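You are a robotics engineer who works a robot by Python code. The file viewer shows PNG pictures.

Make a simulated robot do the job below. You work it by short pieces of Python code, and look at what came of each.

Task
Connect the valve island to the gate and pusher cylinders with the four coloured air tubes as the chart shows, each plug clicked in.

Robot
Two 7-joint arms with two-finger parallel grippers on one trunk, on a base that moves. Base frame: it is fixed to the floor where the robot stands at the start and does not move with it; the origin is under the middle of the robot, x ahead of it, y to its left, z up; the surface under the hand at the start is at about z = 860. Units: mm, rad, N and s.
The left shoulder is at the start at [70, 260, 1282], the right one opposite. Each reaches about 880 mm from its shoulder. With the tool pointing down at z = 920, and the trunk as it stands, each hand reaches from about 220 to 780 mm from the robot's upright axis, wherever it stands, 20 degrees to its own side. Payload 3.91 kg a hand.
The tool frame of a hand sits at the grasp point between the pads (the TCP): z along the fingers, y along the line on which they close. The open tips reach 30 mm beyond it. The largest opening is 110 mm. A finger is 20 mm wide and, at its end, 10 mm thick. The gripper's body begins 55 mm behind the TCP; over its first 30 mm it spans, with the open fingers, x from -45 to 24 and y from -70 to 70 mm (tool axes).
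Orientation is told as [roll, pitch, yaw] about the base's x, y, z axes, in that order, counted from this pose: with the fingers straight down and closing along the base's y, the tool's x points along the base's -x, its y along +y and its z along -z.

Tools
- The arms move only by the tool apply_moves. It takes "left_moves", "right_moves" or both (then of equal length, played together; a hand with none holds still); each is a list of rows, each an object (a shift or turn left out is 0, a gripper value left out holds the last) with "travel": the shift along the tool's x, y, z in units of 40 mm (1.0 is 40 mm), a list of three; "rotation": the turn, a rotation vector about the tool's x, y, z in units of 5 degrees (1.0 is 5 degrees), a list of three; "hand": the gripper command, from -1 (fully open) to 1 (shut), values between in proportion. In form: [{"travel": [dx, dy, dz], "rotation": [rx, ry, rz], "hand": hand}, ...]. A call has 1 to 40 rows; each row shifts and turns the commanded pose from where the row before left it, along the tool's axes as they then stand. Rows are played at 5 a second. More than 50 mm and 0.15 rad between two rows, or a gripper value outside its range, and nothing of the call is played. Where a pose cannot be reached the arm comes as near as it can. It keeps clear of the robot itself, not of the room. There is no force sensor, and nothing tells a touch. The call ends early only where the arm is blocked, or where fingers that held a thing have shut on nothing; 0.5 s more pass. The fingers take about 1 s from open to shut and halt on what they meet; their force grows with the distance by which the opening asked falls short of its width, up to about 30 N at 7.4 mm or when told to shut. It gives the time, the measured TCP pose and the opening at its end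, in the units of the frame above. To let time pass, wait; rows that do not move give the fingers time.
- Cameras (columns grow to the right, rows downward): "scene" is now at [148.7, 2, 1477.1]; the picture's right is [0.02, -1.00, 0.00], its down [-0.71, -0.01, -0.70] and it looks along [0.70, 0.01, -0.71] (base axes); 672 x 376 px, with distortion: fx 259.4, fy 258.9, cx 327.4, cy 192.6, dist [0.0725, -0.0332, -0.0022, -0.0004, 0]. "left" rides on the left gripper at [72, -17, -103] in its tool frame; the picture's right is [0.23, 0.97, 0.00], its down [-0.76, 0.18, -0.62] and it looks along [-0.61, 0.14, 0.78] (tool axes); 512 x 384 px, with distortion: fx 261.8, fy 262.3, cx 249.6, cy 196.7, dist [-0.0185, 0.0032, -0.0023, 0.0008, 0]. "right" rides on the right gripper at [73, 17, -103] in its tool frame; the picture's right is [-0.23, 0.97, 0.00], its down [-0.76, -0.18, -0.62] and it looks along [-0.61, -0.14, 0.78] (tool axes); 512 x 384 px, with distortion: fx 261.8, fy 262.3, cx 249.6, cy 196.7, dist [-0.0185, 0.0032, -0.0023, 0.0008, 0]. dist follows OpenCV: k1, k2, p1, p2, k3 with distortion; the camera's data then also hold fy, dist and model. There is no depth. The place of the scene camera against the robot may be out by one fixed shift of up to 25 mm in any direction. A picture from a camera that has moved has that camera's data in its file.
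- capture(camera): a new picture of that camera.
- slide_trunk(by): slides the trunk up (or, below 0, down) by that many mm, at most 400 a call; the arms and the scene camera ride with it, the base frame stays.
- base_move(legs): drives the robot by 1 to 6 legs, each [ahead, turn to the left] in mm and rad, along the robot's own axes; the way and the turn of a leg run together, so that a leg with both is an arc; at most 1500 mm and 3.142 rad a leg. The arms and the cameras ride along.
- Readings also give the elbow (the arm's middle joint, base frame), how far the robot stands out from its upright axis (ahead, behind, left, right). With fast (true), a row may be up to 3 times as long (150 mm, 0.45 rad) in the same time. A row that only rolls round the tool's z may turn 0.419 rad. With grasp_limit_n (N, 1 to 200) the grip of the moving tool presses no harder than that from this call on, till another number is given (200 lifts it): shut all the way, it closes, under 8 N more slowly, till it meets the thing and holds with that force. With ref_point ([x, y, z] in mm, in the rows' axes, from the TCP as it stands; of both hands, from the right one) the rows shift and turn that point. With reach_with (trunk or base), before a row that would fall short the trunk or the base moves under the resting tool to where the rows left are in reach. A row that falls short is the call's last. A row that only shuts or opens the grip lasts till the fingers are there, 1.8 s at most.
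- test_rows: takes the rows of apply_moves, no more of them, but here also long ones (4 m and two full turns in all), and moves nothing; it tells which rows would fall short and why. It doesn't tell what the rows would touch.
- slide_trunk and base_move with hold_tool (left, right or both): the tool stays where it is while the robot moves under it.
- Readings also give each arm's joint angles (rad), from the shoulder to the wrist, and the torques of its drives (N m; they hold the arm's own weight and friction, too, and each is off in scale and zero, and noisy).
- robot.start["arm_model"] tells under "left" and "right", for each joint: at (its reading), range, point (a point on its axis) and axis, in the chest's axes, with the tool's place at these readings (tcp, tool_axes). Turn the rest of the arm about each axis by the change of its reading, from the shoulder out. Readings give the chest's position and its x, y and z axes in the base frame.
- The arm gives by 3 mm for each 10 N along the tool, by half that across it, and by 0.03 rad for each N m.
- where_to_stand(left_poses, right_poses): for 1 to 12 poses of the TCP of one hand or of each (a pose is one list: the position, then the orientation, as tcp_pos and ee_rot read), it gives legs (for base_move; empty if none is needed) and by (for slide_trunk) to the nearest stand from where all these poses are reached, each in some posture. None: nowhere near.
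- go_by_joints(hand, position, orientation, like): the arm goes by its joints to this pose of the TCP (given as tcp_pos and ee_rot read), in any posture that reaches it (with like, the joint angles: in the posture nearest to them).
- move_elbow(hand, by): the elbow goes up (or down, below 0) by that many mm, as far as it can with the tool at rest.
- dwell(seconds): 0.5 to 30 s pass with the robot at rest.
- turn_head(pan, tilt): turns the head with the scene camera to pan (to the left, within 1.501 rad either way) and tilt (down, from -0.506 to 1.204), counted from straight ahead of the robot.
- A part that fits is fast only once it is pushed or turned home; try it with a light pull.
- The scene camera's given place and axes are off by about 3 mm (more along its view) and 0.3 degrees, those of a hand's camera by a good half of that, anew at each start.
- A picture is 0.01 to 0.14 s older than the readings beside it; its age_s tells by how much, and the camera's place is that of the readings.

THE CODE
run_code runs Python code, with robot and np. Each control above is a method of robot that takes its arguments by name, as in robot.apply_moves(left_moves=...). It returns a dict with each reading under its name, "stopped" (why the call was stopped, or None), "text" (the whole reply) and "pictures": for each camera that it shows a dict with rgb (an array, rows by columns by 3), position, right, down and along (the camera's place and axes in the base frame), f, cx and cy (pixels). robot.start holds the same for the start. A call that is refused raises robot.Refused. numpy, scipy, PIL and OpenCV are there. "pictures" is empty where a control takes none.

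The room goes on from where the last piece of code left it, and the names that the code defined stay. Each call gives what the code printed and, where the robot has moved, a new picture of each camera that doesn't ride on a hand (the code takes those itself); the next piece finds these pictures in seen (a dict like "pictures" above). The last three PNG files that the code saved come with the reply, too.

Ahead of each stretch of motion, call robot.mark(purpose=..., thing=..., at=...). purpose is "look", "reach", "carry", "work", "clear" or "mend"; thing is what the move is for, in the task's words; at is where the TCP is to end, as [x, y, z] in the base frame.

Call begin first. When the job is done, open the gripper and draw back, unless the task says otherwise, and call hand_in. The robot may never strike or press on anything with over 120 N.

Request:
begin()

```text
The code runs in /workdir/runs/start0.
time: 0.0
left_tcp_pos: [512.5, 295.6, 1206.2]
left_ee_rot: [-0.001, 0.002, 0.001]
left_grip_width: 110.1
left_joint angles: [2.234, 0.627, -1.997, 1.773, -1.459, 0.511, 2.63]
left_joint torques: [17.5, -2.41, 5.52, -4.27, -0.28, 0.09, -0.09]
left_elbow: [332.0, 459.7, 1471.7]
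right_tcp_pos: [370.8, -109.5, 1193.8]
right_ee_rot: [0.0, 0.0, -0.002]
right_grip_width: 110.0
right_joint angles: [2.082, 0.332, -1.497, 2.267, -1.426, 0.52, -2.719]
right_joint torques: [16.86, -0.18, 6.17, -3.17, -0.06, 0.04, 0.04]
right_elbow: [392.7, -353.4, 1460.7]
trunk travel left (down, up): [-792.0, 148.0]
robot x, y, heading: [-1.3, 2.9, -0.0]
stands out: [565.0, 284.0, 538.0, 421.0]
chest position: [0.9, 0.0, 1281.2]
chest axes: [[1.0, 0.0, -0.0002], [0.0, 1.0, -0.0001], [0.0002, 0.0001, 1.0]]
head pan, tilt: [0.019, 0.794]
at 0 s; pictures: scene
```

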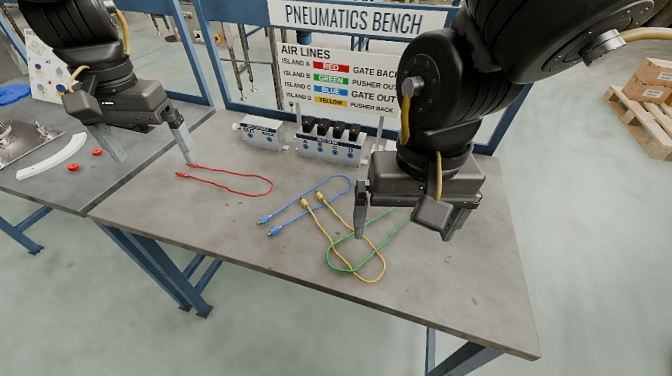

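```python
import numpy as np, cv2
from PIL import Image
print(robot.start.keys())
print(robot.start['arm_model'])
def save(p,name,scale=2,crop=None):
    im=p['rgb']
    if crop: im=im[crop[1]:crop[3],crop[0]:crop[2]]
    Image.fromarray(cv2.resize(im,None,fx=scale,fy=scale,interpolation=cv2.INTER_CUBIC)).save(name)
P={}
for c in ['scene','left','right']:
    r=robot.capture(camera=c)
    P[c]=r['pictures'][c]
    print({k:v for k,v in P[c].items() if k!='rgb'})
    save(P[c],c+'.png')
print(r['text'])
```

```text
dict_keys(['stopped', 'text', 'time', 'left_tcp_pos', 'left_ee_rot', 'left_grip_width', 'left_joint angles', 'left_joint torques', 'left_elbow', 'right_tcp_pos', 'right_ee_rot', 'right_grip_width', 'right_joint angles', 'right_joint torques', 'right_elbow', 'trunk travel left (down, up)', 'robot x, y, heading', 'stands out', 'chest position', 'chest axes', 'head pan, tilt', 'pictures', 'arm_model'])
{'left': {'at': [2.2342, 0.62675, -1.99613, 1.77308, -1.45997, 0.51156, 2.63091], 'range': [[-1.15192, 2.96706], [-0.40143, 2.56563], [-2.56563, 2.56563], [0.03491, 2.51327], [-1.46608, 1.46608], [-2.00713, 2.00713], [-3.00197, 3.00197]], 'point': [[69.8, 187.7, 0.1], [69.8, 260.1, 0.1], [142.2, 326.6, 56.7], [332.2, 459.1, 189.0], [479.4, 277.2, 181.9], [512.6, 295.8, 114.3], [512.6, 295.8, 59.3]], 'axis': [[0.0, -1.0, -0.0001], [-0.616, -0.0001, 0.7878], [-0.6381, -0.5864, -0.499], [0.3705, 0.3343, -0.8666], [-0.7607, -0.4262, -0.4896], [-0.4887, 0.8724, -0.0001], [-0.0002, 0.0, 1.0]], 'slides': [False, False, False, False, False, False, False], 'tcp': [512.6, 295.8, -75.7], 'tool_axes': [[-1.0, 0.0, -0.0002], [0.0, 1.0, 0.0], [0.0002, 0.0, -1.0]]}, 'right': {'at': [2.08148, 0.33161, -1.49697, 2.26736, -1.42524, 0.52081, -2.71852], 'range': [[-1.15192, 2.96706],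 [-0.40143, 2.56563], [-2.56563, 2.56563], [0.03491, 2.51327], [-1.46608, 1.46608], [-2.00713, 2.00713], [-3.00197, 3.00197]], 'point': [[69.8, -187.9, 0.1], [69.8, -260.2, 0.1], [163.4, -297.2, 52.5], [389.5, -354.2, 181.9], [335.3, -126.9, 168.2], [370.5, -111.0, 101.0], [370.5, -111.0, 46.0]], 'axis': [[0.0, -1.0, -0.0001], [0.489, 0.0001, -0.8723], [0.8248, -0.3255, 0.4623], [-0.5086, -0.0697, 0.8582], [0.7912, 0.3553, 0.4978], [-0.4098, 0.9122, 0.0002], [0.0001, 0.0003, -1.0]], 'slides': [False, False, False, False, False, False, False], 'tcp': [370.5, -111.0, -89.0], 'tool_axes': [[-1.0, 0.0009, -0.0001], [0.0009, 1.0, 0.0003], [0.0001, 0.0003, -1.0]]}}
{'position': array([ 148.7,    2. , 1477.1]), 'right': array([ 1.960e-02, -9.998e-01,  1.000e-04]), 'down': array([-0.7132, -0.014 , -0.7008]), 'along': array([ 0.7007,  0.0137, -0.7134]), 'f': 259.4, 'cx': 327.4, 'cy': 192.6, 'fy': 258.9, 'dist': array([ 0.0725, -0.0332, -0.0022, -0.0004,  0.    ]), 'model': 'radial', 'age_s': 0.049}
{'position': array([ 441.4,  279.7, 1309.5]), 'right': array([-2.258e-01,  9.742e-01,  9.000e-04]), 'down': array([0.7614, 0.1758, 0.624 ]), 'along': array([ 0.6078,  0.1416, -0.7814]), 'f': 261.8, 'cx': 249.6, 'cy': 196.7, 'fy': 262.3, 'dist': array([-0.0185,  0.0032, -0.0023,  0.0008,  0.    ]), 'model': 'radial', 'age_s': 0.024}
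{'position': array([ 298.7,  -93.8, 1297.7]), 'right': array([ 2.306e-01,  9.730e-01, -7.000e-04]), 'down': array([ 0.7618, -0.1801,  0.6223]), 'along': array([ 0.6054, -0.144 , -0.7828]), 'f': 261.8, 'cx': 249.6, 'cy': 196.7, 'fy': 262.3, 'dist': array([-0.0185,  0.0032, -0.0023,  0.0008,  0.    ]), 'model': 'radial', 'age_s': 0.046}
taken
at 0 s; pictures: scene.png, left.png, right.png
```

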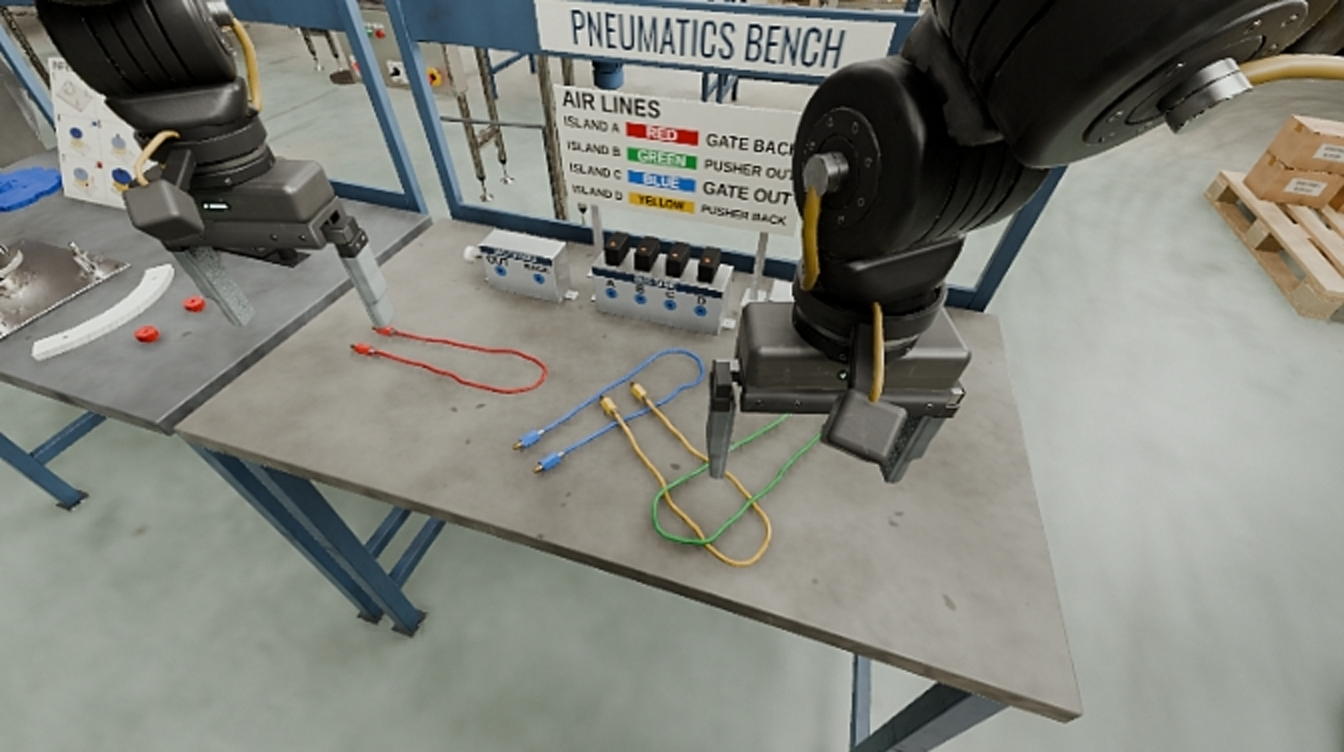

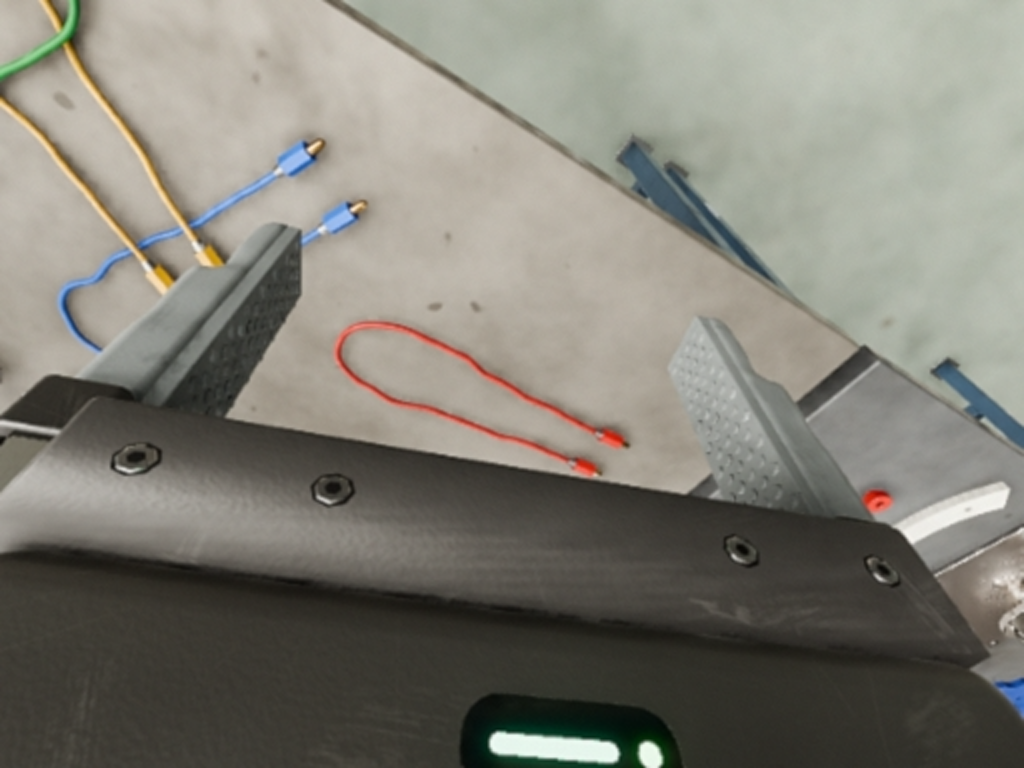

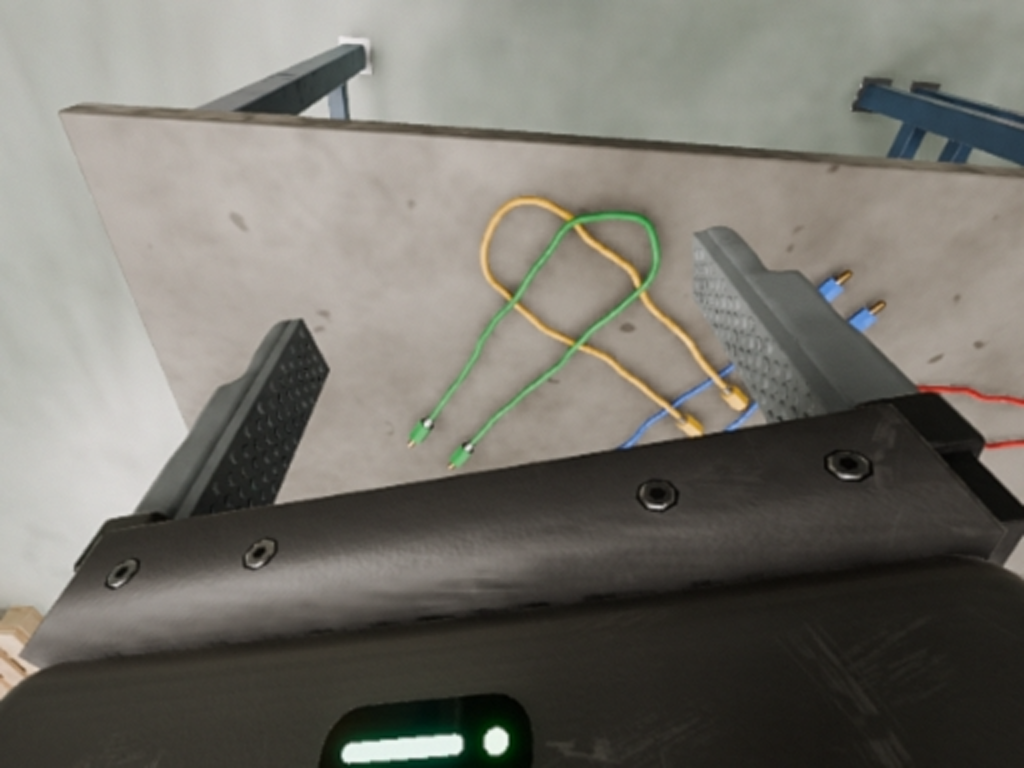

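```python
from scipy.spatial.transform import Rotation as Rot
def K(p): return np.array([[p['f'],0,p['cx']],[0,p['fy'],p['cy']],[0,0,1.]])
def Rc(p): return np.array([p['right'],p['down'],p['along']]).T
def ray(p,u,v):
    x=cv2.undistortPoints(np.array([[[u,v]]],float),K(p),np.array(p['dist']))[0,0]
    d=Rc(p)@np.array([x[0],x[1],1.]); return d/np.linalg.norm(d)
def onz(p,u,v,z=860):
    d=ray(p,u,v); o=np.array(p['position']); return o+d*(z-o[2])/d[2]
def proj(p,X):
    X=np.atleast_2d(np.array(X,float)); Xc=(X-np.array(p['position']))@Rc(p)
    uv,_=cv2.projectPoints(Xc,np.zeros(3),np.zeros(3),K(p),np.array(p['dist'])); return uv[:,0,:].squeeze()
def tri(obs):
    A=np.zeros((3,3));b=np.zeros(3)
    for p,u,v in obs:
        d=ray(p,u,v);M=np.eye(3)-np.outer(d,d);A+=M;b+=M@np.array(p['position'])
    X=np.linalg.solve(A,b)
    return X,[np.round(proj(p,X)-[u,v],2) for p,u,v in obs]
def zoom(p,name,box,s=6,grid=10):
    im=p['rgb'][box[1]:box[3],box[0]:box[2]]
    im=cv2.resize(im,None,fx=s,fy=s,interpolation=cv2.INTER_CUBIC).copy()
    if grid:
        for u in range(-(-box[0]//grid)*grid,box[2],grid):
            x=int((u-box[0]+.5)*s); cv2.line(im,(x,0),(x,8),(255,0,255),1); cv2.putText(im,str(u),(x-12,20),0,.35,(255,0,255),1)
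        for v in range(-(-box[1]//grid)*grid,box[3],grid):
            y=int((v-box[1]+.5)*s); cv2.line(im,(0,y),(8,y),(255,0,255),1); cv2.putText(im,str(v),(10,y+4),0,.35,(255,0,255),1)
    if name: Image.fromarray(im).save(name)
    return im
np.set_printoptions(precision=2,suppress=True)
S=P['scene']
for n,(u,v) in dict(cornerL=(88,215),cornerR=(541,357),backR=(499,157),backL=(220,111),islBL=(298,155),islBR=(360,167),cylBL=(243,144),cylBR=(280,151),red1=(191,165),red2=(181,174),bl1=(264,220),bl2=(274,231),ye1=(304,203),ye2=(319,196)).items():
    print(n,onz(S,u,v))
zoom(S,'a.png',(220,30,420,180),6)
zoom(S,'b.png',(160,140,420,300),5)
```

```text
cornerL [645.61 721.9  860.  ]
cornerR [ 298.41 -423.99  860.  ]
backR [ 953.25 -624.74  860.  ]
backL [1282.57  529.06  860.  ]
islBL [957.06 131.75 860.  ]
islBR [ 889.56 -103.65  860.  ]
cylBL [1023.05  359.68  860.  ]
cylBR [980.86 204.84 860.  ]
red1 [885.55 513.84 860.  ]
red2 [835.48 529.16 860.  ]
bl1 [635.18 202.19 860.  ]
bl2 [595.24 165.59 860.  ]
ye1 [706.49  87.94 860.  ]
ye2 [738.55  41.19 860.  ]
at 0 s; pictures: a.png, b.png
```

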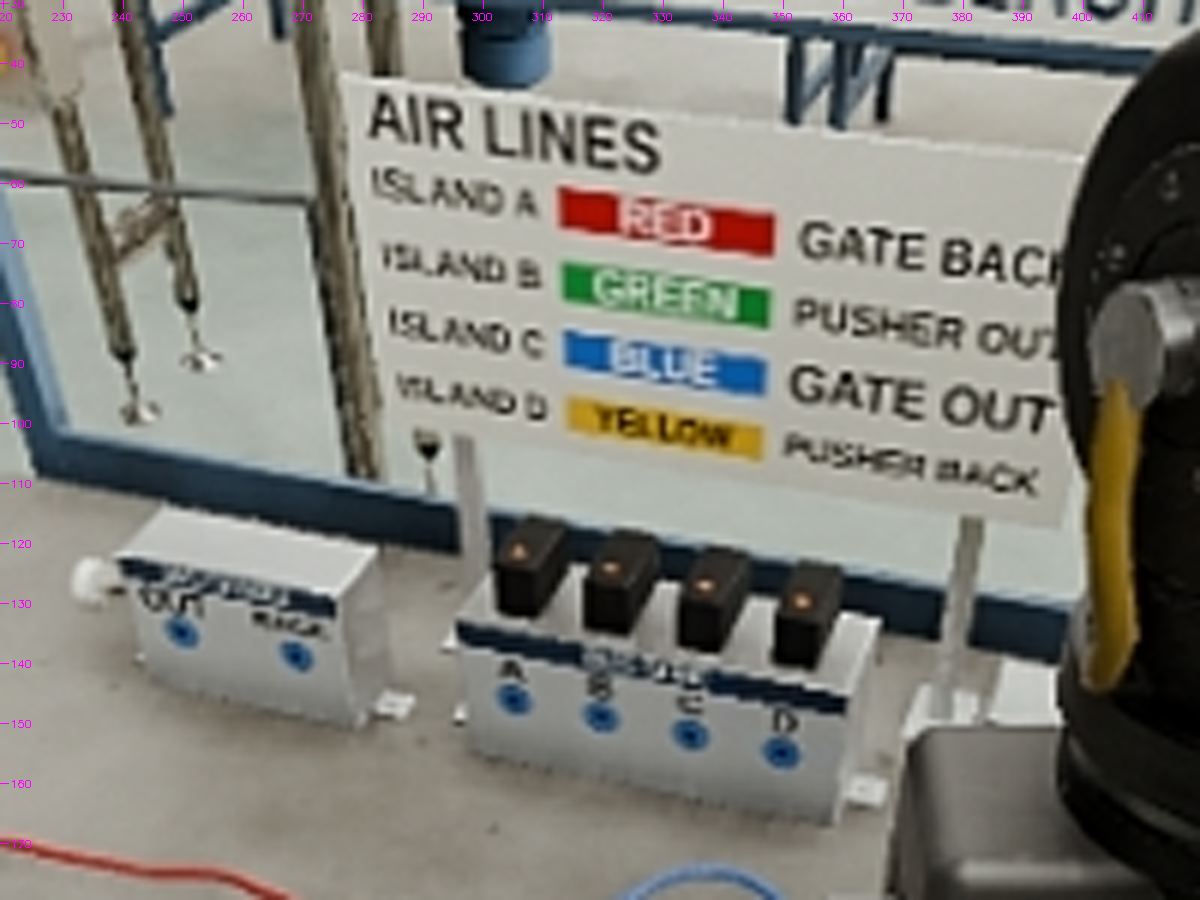

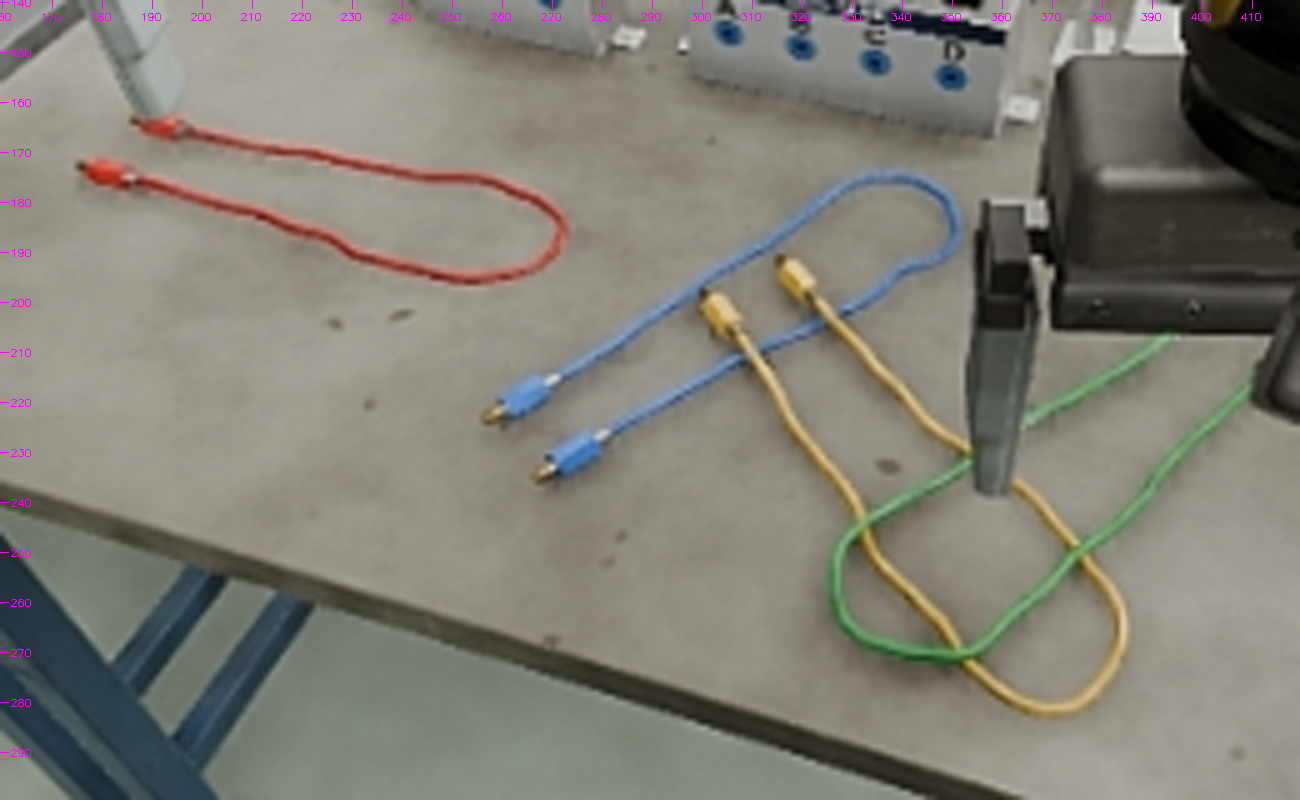

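```python
zoom(P['left'],'a.png',(60,55,200,160),8)
zoom(P['right'],'b.png',(320,120,460,230),8)
zoom(P['right'],'c.png',(180,80,360,245),6)
```

```text
at 0 s; pictures: a.png, b.png, c.png
```

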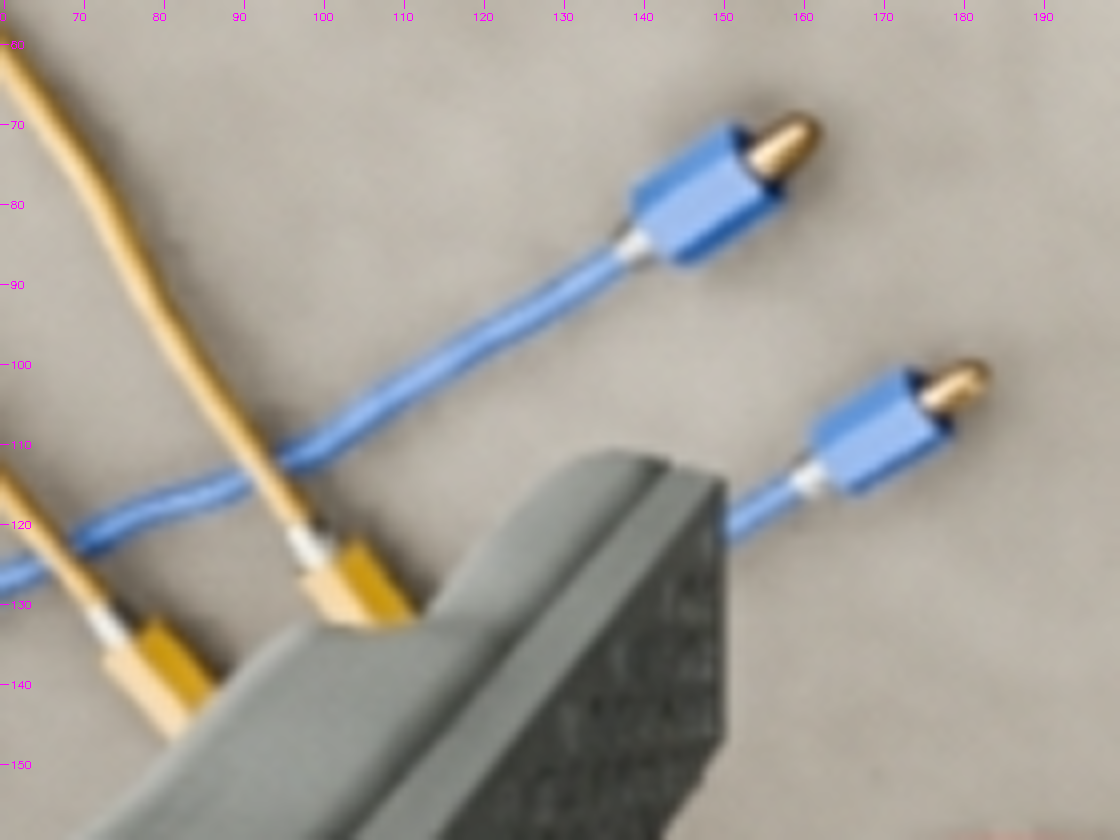

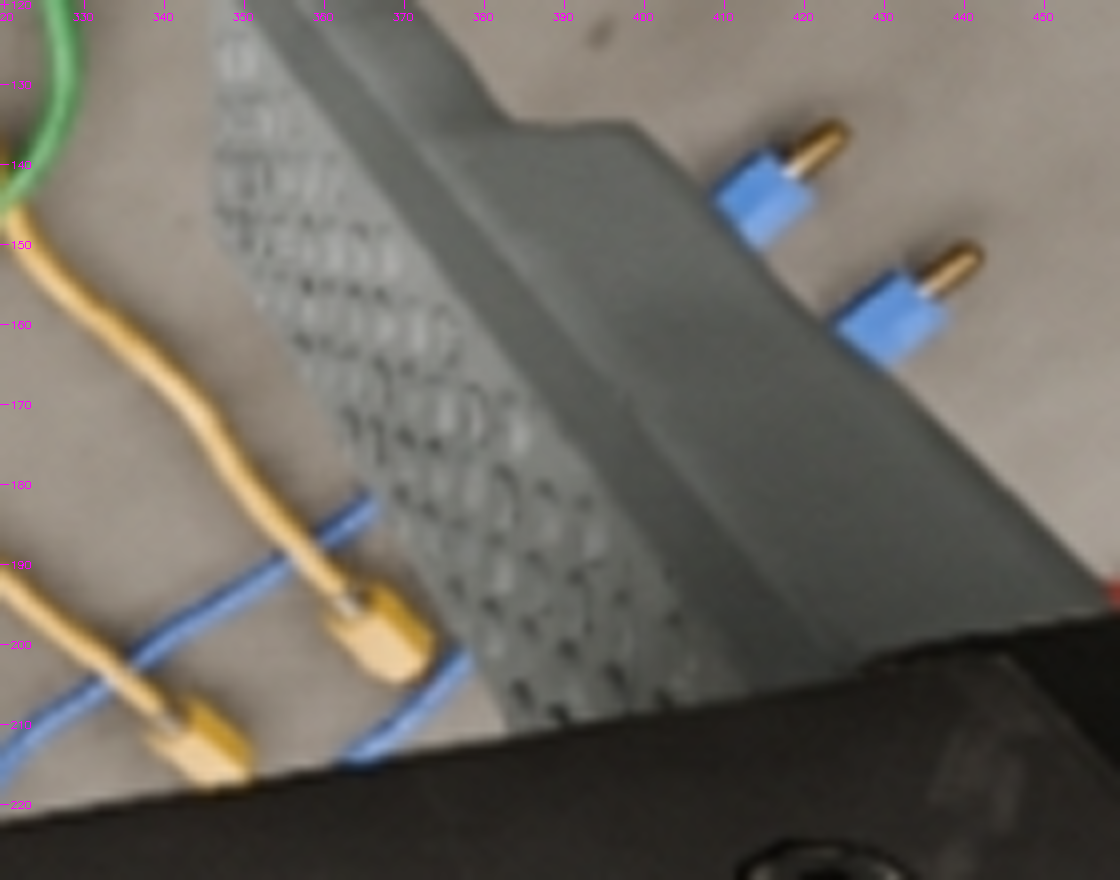

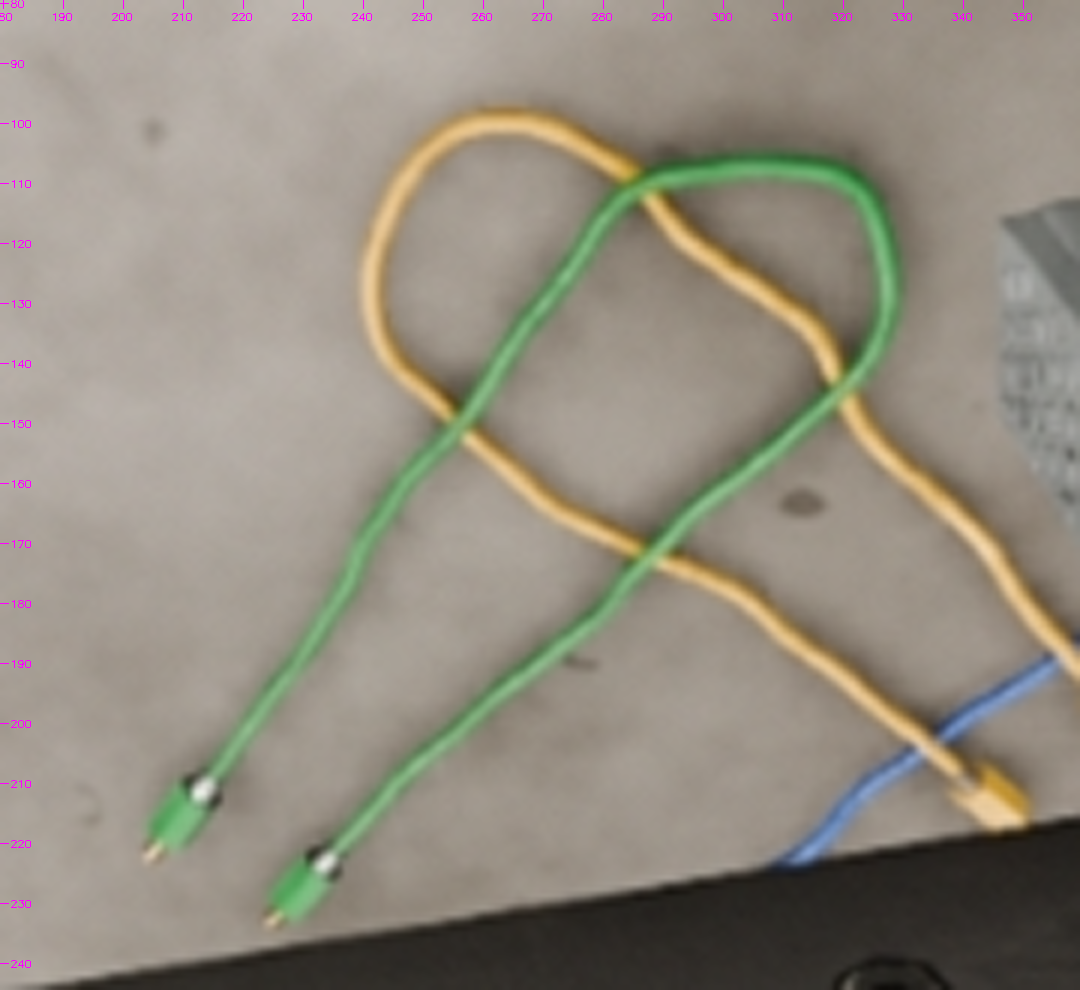

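```python
L=P['left'];Rr=P['right']
print('bl1 tip',tri([(L,182.3,100.8),(Rr,441.7,150.8)]))
print('bl2 tip',tri([(L,161.3,69.8),(Rr,425,135.2)]))
print('ye1 collar',tri([(L,98.3,122.7),(Rr,363.2,194.8)]))
print('ye2 collar',tri([(L,73.2,132.7),(Rr,341,209.8)]))
print('stain',tri([(L,32,50),(Rr,313.2,163.3)]), proj(S,tri([(L,32,50),(Rr,313.2,163.3)])[0]))
print(proj(S,tri([(L,182.3,100.8),(Rr,441.7,150.8)])[0]))
for n,(u,v) in dict(tip=(161.3,69.8),fr=(154,75),bk=(141.5,83),col=(137,86),w1=(138.5,78),w2=(145,87.5)).items(): print(n,onz(L,u,v,870))
for n,(u,v) in dict(g1c=(213.3,211),g1t=(204,222.5),g2c=(233.7,223.2),g2t=(224,233.5)).items(): print(n,onz(Rr,u,v,870))
g=np.array([onz(Rr,u,v,865) for u,v in [(213.3,211),(228,192),(238,176),(246,161),(256,151),(266,133),(283,112),(295,108),(310,107),(322,110),(328,128),(325,140),(310,153),(295,164),(278,183),(262,195),(246,210),(233.7,223.2)]])
print('len',np.linalg.norm(np.diff(g,axis=0),axis=1).sum())
import inspect
print([m for m in dir(robot) if not m.startswith('_')])
```

```text
bl1 tip (array([612.98, 202.65, 861.57]), [array([ 0.06, -0.08]), array([-0.05,  0.1 ])])
bl2 tip (array([571.77, 166.37, 861.27]), [array([-0.04,  0.13]), array([ 0.02, -0.1 ])])
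ye1 collar (array([683.35,  59.94, 865.91]), [array([ 0.11, -0.15]), array([-0.03,  0.18])])
ye2 collar (array([712.96,  13.23, 867.85]), [array([0.01, 0.02]), array([-0.  ,  0.01])])
stain (array([589.69, -34.27, 852.99]), [array([-0.05,  0.15]), array([ 0.02, -0.09])]) [342.85 235.02]
[262.29 225.6 ]
tip [569.06 168.66 870.  ]
fr [579.32 157.6  870.  ]
bk [596.03 138.06 870.  ]
col [602.39 130.84 870.  ]
w1 [589.33 133.57 870.  ]
w2 [601.91 143.47 870.  ]
g1c [ 650.02 -258.82  870.  ]
g1t [ 678.35 -290.37  870.  ]
g2c [ 695.87 -225.33  870.  ]
g2t [ 723.09 -256.58  870.  ]
len 657.7576859041626
['Refused', 'start']
at 0 s; pictures: none, as the robot has not moved
```

```python
from scipy.optimize import least_squares
AM=robot.start['arm_model']
def fk(side,q,allp=False):
    m=AM[side]; R=np.eye(3); t=np.zeros(3); pts=[]
    for i in range(7):
        a=np.array(m['axis'][i]);a/=np.linalg.norm(a);p=np.array(m['point'][i])
        pts.append(R@p+t)
        Ri=cv2.Rodrigues(a*(q[i]-m['at'][i]))[0]
        t=R@(p-Ri@p)+t; R=R@Ri
    out=(R@np.array(m['tcp'])+t, R@np.array(m['tool_axes']).T)
    return out+(pts,) if allp else out
R0=np.diag([-1.,1,-1])
def rpy2R(e): return Rot.from_euler('xyz',e).as_matrix()@R0
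def R2rpy(R): return Rot.from_matrix(R@R0).as_euler('xyz')
def Rz(a): return Rot.from_euler('z',a).as_matrix()
def Ry(a): return Rot.from_euler('y',a).as_matrix()
def Rgrasp(yaw,tilt,fwd=True):
    # plug stem points along yaw; fingers lean toward the stem by tilt; fwd: camera on the stem side
    return Rz(yaw)@Ry(-tilt)@(Rz(np.pi) if fwd else np.eye(3))@R0
def ik(side,p,R,q0,w=0.5):
    rg=np.array(AM[side]['range']); mid=rg.mean(1); hw=(rg[:,1]-rg[:,0])/2
    def f(q):
        pp,RR=fk(side,q)
        return np.r_[pp-p,300*Rot.from_matrix(RR@R.T).as_rotvec(),w*((q-mid)/hw)**3]
    s=least_squares(f,np.clip(q0,rg[:,0]+.011,rg[:,1]-.011),bounds=(rg[:,0]+.01,rg[:,1]-.01),max_nfev=60)
    return s.x,np.linalg.norm(s.fun[:6])
d2r=np.pi/180
for d in (230,290):
  print('d',d)
  tg=dict(A=(d+450,90,910,0),D=(d+450,-90,910,0),PO=(d+450,325,910,0),GO=(d+450,-325,910,0),red=(d+290,467,875,95),blue=(d+113,50,875,150),yel=(d+242,8,875,42),gr=(d+310,-320,875,-30))
  for side in ('left','right'):
    for n,(x,y,z,yw) in tg.items():
        if (side=='left' and y<-200) or (side=='right' and y>200): continue
        best=None
        for q7 in (-2,0,2):
            q0=np.array(AM[side]['at']);q0[6]=q7
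            q,e=ik(side,np.array([x,y,z-1281.]),Rgrasp(yw*d2r,30*d2r),q0)
            if best is None or e<best[1]-.2: best=(q,e)
        print(side,n,best[0],round(best[1],1),'elbow',fk(side,best[0],True)[2][3]+[0,0,1281])
```

```text
d 230
left A [ 1.35  0.18 -1.65  1.18 -1.05 -0.58 -0.69] 0.0 elbow [ 438.08  296.01 1196.16]
left D [ 1.15 -0.3  -1.1   0.58 -0.82 -0.97 -1.34] 0.0 elbow [ 397.71  121.22 1149.5 ]
left PO [ 1.27  0.68 -1.52  1.35 -0.92 -0.48 -1.09] 0.0 elbow [ 369.1   475.47 1190.72]
left red [ 1.57  0.58 -2.29  1.43 -1.28 -0.2   0.99] 0.0 elbow [ 398.39  448.99 1259.14]
left blue [ 1.5  -0.13 -2.14  1.6  -1.21  0.41  2.74] 0.0 elbow [ 439.58  184.59 1239.89]
left yel [ 1.54 -0.38 -2.25  1.48 -1.36 -0.23  1.09] 0.0 elbow [ 411.11   96.42 1251.86]
right A [ 1.07 -0.29 -0.96  0.66 -0.7  -1.1  -1.53] 0.0 elbow [ 390.91 -128.73 1127.15]
right D [ 1.33  0.18 -1.62  1.18 -1.06 -0.6  -0.71] 0.0 elbow [ 436.76 -297.07 1191.2 ]
right GO [ 1.27  0.68 -1.51  1.35 -0.92 -0.48 -1.09] 0.0 elbow [ 368.88 -475.49 1190.  ]
right blue [ 1.4   0.   -1.97  1.64 -0.89  0.24 -2.55] 0.0 elbow [ 440.78 -233.51 1205.21]
right yel [ 1.21  0.24 -1.72  1.84 -0.97 -0.76 -0.97] 0.0 elbow [ 418.97 -319.76 1144.59]
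right gr [ 1.45  0.63 -2.03  1.82 -1.16 -0.74  0.15] 0.0 elbow [ 388.88 -459.01 1228.53]
d 290
left A [ 1.36  0.05 -1.65  0.79 -0.94 -0.42 -0.94] 0.0 elbow [ 439.98  248.1  1197.7 ]
left D [ 1.1  -0.39 -0.73  0.36 -0.23 -1.   -2.14] 16.4 elbow [ 385.42   96.66 1147.68]
left PO [ 1.28  0.53 -1.47  0.99 -0.88 -0.37 -1.28] 0.0 elbow [ 398.36  425.59 1187.31]
left red [ 1.5   0.48 -2.21  1.07 -1.29 -0.13  0.77] 0.0 elbow [ 414.91  412.05 1237.01]
left blue [ 1.53 -0.18 -2.21  1.35 -1.23  0.53  2.53] 0.0 elbow [ 436.48  167.77 1247.06]
left yel [ 1.49 -0.34 -2.19  1.23 -1.36 -0.25  0.81] 0.0 elbow [ 416.25  111.6  1235.79]
right A [ 1.1  -0.39 -0.73  0.36 -0.23 -1.   -2.14] 16.5 elbow [ 385.46  -96.88 1147.73]
right D [ 1.25  0.07 -1.35  0.77 -0.96 -0.63 -1.17] 0.0 elbow [ 432.59 -255.33 1169.5 ]
right GO [ 1.26  0.53 -1.42  0.98 -0.9  -0.39 -1.31] 0.0 elbow [ 396.93 -425.55 1182.39]
right blue [ 1.46 -0.04 -2.06  1.43 -0.84  0.43 -2.66] 0.0 elbow [ 442.92 -217.03 1226.15]
right yel [ 1.18  0.24 -1.62  1.64 -0.93 -0.65 -1.19] 0.0 elbow [ 416.42 -321.09 1138.8 ]
right gr [ 1.38  0.6  -1.87  1.58 -1.12 -0.68 -0.1 ] 0.0 elbow [ 391.3  -449.37 1210.71]
at 0 s; pictures: none, as the robot has not moved
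```

```python
pts=np.array([[612.98,202.65,861.57],[571.77,166.37,861.27],[683.35,59.94,865.91],[712.96,13.23,867.85],[589.69,-34.27,853]])
uv=np.array([[256.8,223.3],[266.6,235],[307.6,205.8],[322,198.8],[337.2,232.7]])
extra=[(L,299.5,217,185.5,175),(L,285.5,231,196,165.5)]
def sh(p,s):
    q=dict(p);q['position']=np.array(p['position'])+s;return q
def f(s):
    e=[(proj(sh(S,s),pts)-uv).ravel()]
    for p,u,v,a,b in extra: e.append(.5*(proj(sh(S,s),onz(p,u,v,862))-[a,b]))
    e.append(.5*(proj(sh(S,s),onz(Rr,30,55.5,853))-[541,357]))
    return np.concatenate(e)
s=least_squares(f,np.zeros(3));print(s.x,s.fun)
SH=s.x;S2=sh(S,SH)
cl=onz(S2,88,215,853);cr=onz(S2,541,357,853);il=onz(S2,297.5,155,853);ir=onz(S2,358.5,166.7,853)
print(cl,cr,il,ir,np.linalg.norm(cl-cr))
ey=(cl-cr)/np.linalg.norm(cl-cr);ex=np.array([ey[1],-ey[0],0]);TH=np.arctan2(ex[1],ex[0]);print(TH,TH/d2r)
for p in (cl,cr,il,ir): print(p@ex,p@ey)
goal=ex*(cl@ex-255)+ey*((il+ir)@ey/2);print(goal,np.arctan2(goal[1],goal[0]),np.linalg.norm(goal))
def onx(p,u,v,X):
    d=ray(p,u,v);o=np.array(p['position']);return o+d*(X-o@ex)/(d@ex)
for n,(u,v) in dict(PO=(250,134.5),PB=(269,138.5),A=(305.2,145.8),B=(319.8,148.8),C=(334.7,151.8),D=(349.8,154.7),top=(296,132.5),sol=(303,119)).items():
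    p=onx(S2,u,v,(il+ir)@ex/2);print(n,p@ex,p@ey,p[2])
```

```text
[ -2.63 -15.99  -5.76] [-0.17  0.32 -0.16  0.48 -0.54 -0.38  0.34 -0.5   0.19  0.31  0.39 -0.26
  0.49 -0.23 -0.04 -0.16]
[643.97 707.36 853.  ] [ 296.08 -440.82  853.  ] [956.01 117.96 853.  ] [ 890.04 -114.43  853.  ] 1199.7284246575052
-0.29420056489484775 -16.856450698839463
411.18820250413324 863.7012983270452
411.18820250413324 -336.0271263304601
880.7270109069758 390.10650747424046
884.9866853908121 148.57282302033457
[227.58 212.48   0.  ] 0.7510919934462232 311.34965854645327
PO 882.8568481488942 584.7230785432058 903.3168148154697
PB 882.8568481488942 503.8899814400306 902.5274342578214
A 882.8568481488941 355.63759251941906 902.1354375396002
B 882.8568481488942 298.15413542681597 901.5652866378899
C 882.8568481488941 240.86172566589056 901.1659431292036
D 882.8568481488942 184.2898568619045 901.2781850283095
top 882.8568481488943 387.7005486463532 952.5220490065884
sol 882.8568481488941 356.22589809076845 1011.610611217542
at 0 s; pictures: none, as the robot has not moved
```

```python
gp=goal[:2]-np.array([-1.3,2.9]);a=float(np.arctan2(gp[1],gp[0]))
end=goal+Rz(TH)@np.array([370.8,-109.5,1193.8])
robot.mark(purpose='reach',thing='yellow air tube',at=[float(x) for x in end])
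st=robot.base_move(legs=[[0,a],[float(np.linalg.norm(gp)),0],[0,float(TH-a)]])
print(st['text'])
def cap(c):
    global st
    p=robot.capture(camera=c)['pictures'][c];return p
P1={c:cap(c) for c in ['scene','left','right']}
for c in P1: save(P1[c],c+'.png')
```

```text
time: 6.8
left_tcp_pos: [797.1, 340.5, 1206.3]
left_ee_rot: [0.0, 0.0, -0.295]
left_grip_width: 110.1
left_joint angles: [2.232, 0.627, -1.993, 1.773, -1.463, 0.511, 2.632]
left_joint torques: [17.35, -1.93, 5.65, -4.33, -0.14, 0.11, -0.08]
left_elbow: [674.2, 546.7, 1472.8]
right_tcp_pos: [545.5, -7.3, 1191.9]
right_ee_rot: [0.001, 0.0, -0.297]
right_grip_width: 110.0
right_joint angles: [2.08, 0.332, -1.497, 2.267, -1.426, 0.52, -2.719]
right_joint torques: [17.14, -0.11, 5.99, -3.15, -0.12, 0.1, 0.0]
right_elbow: [492.6, -245.2, 1463.3]
trunk travel left (down, up): [-792.0, 148.0]
robot x, y, heading: [224.0, 201.9, -0.294]
stands out: [565.0, 284.0, 539.0, 420.0]
chest position: [221.7, 205.9, 1282.3]
chest axes: [[0.9568, -0.2908, -0.0002], [0.2908, 0.9568, -0.0008], [0.0004, 0.0007, 1.0]]
head pan, tilt: [0.019, 0.794]
at 7 s; pictures: scene, scene.png, left.png, right.png
```

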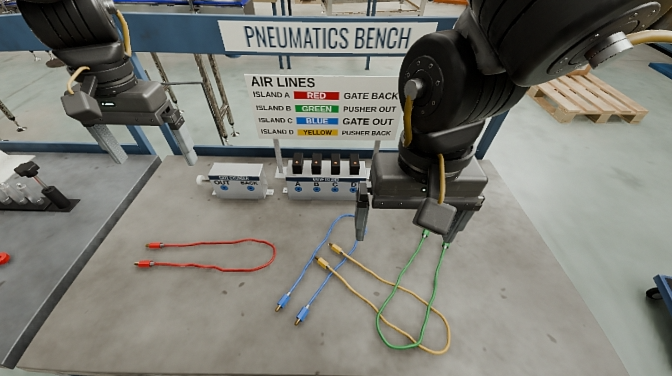

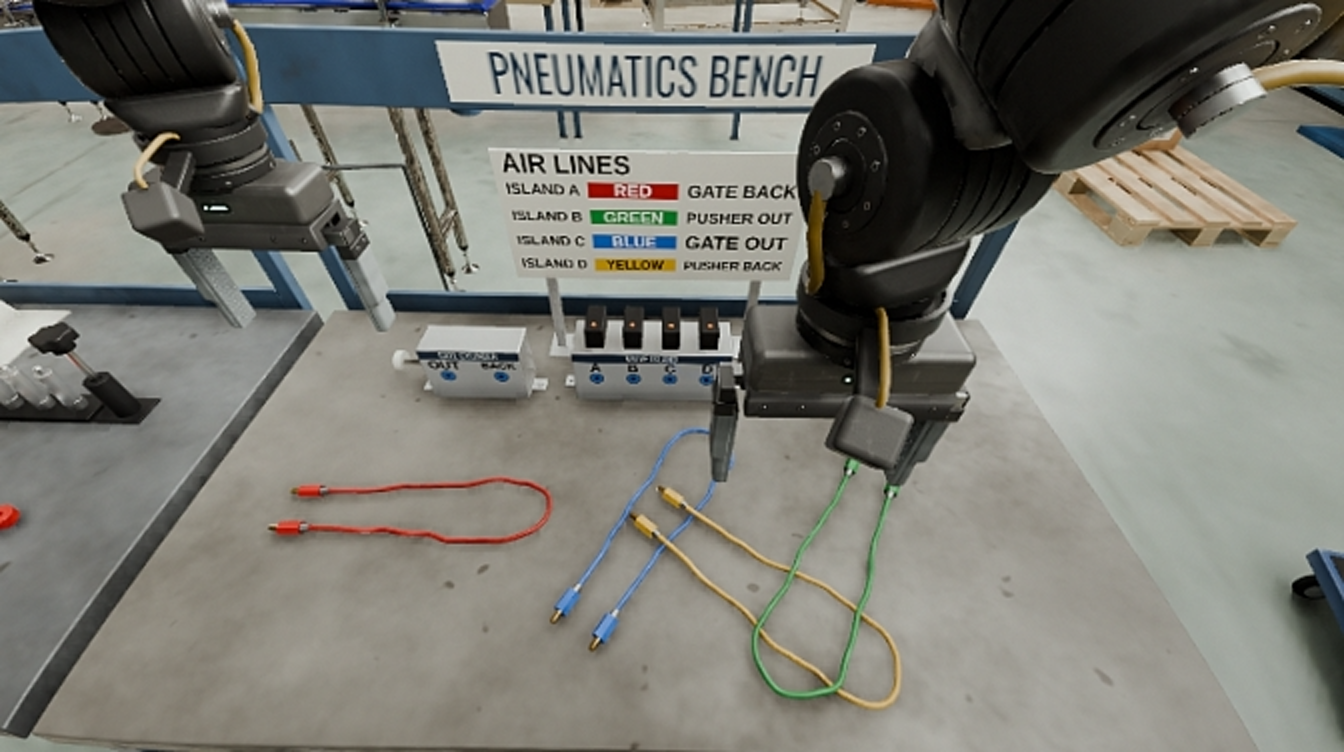

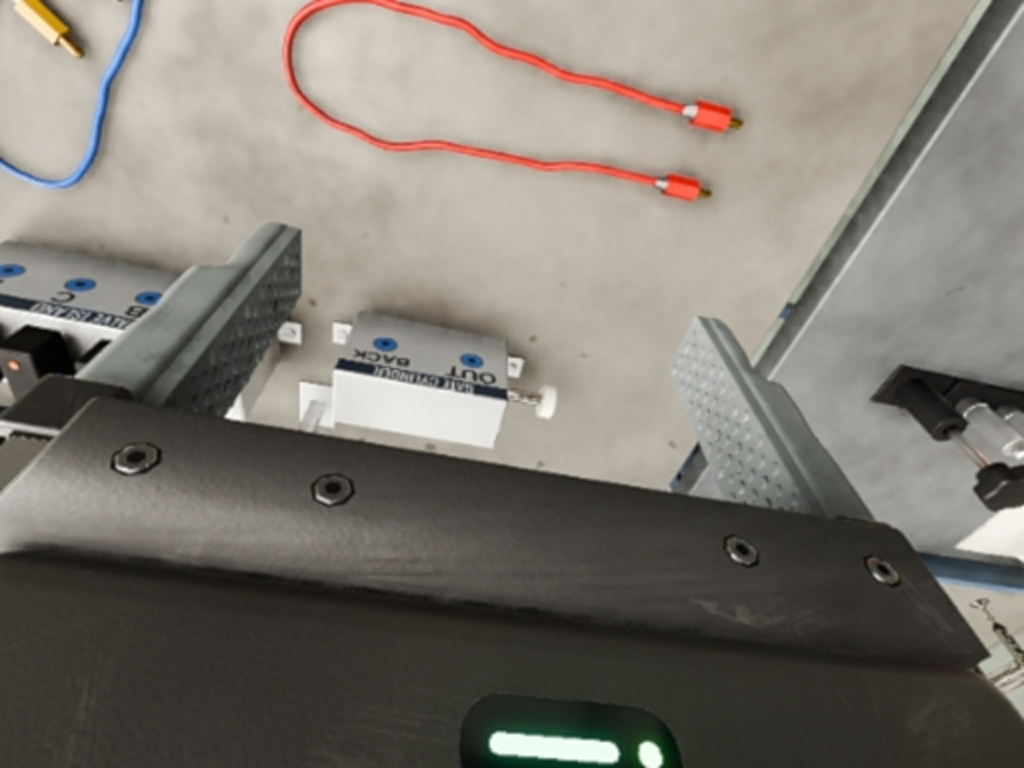

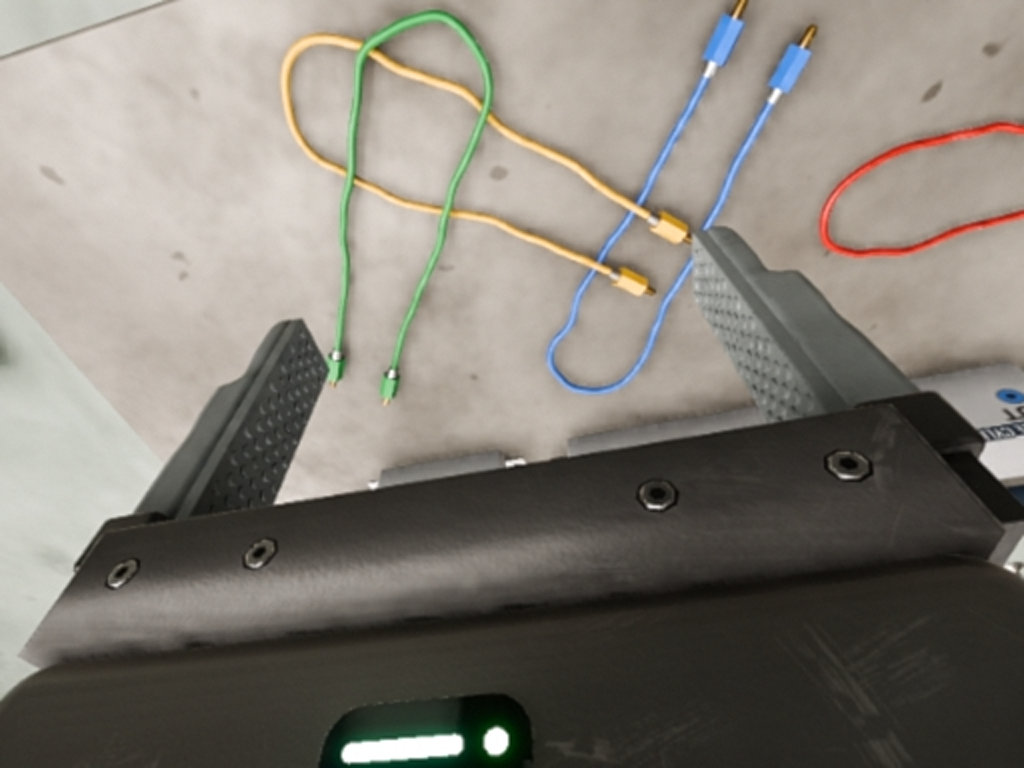

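```python
zoom(P1['left'],'a.png',(155,145,285,225),9)
zoom(P1['left'],'b.png',(0,110,100,180),10)
zoom(P1['scene'],'c.png',(190,140,390,215),7)
for c in P1: print(c,P1[c]['position'])
print(Rz(-.295)@np.array([148.7-.9,2,0])+[221.7,205.9,0])
print(SH,Rz(-.295)@SH)
```

```text
scene [ 364.8  164.9 1477.1]
left [ 724.7  344.3 1308.9]
right [ 480.1   29.6 1296.7]
[363.7  164.84   0.  ]
[ -2.63 -15.99  -5.76] [ -7.16 -14.53  -5.76]
at 7 s; pictures: a.png, b.png, c.png
```

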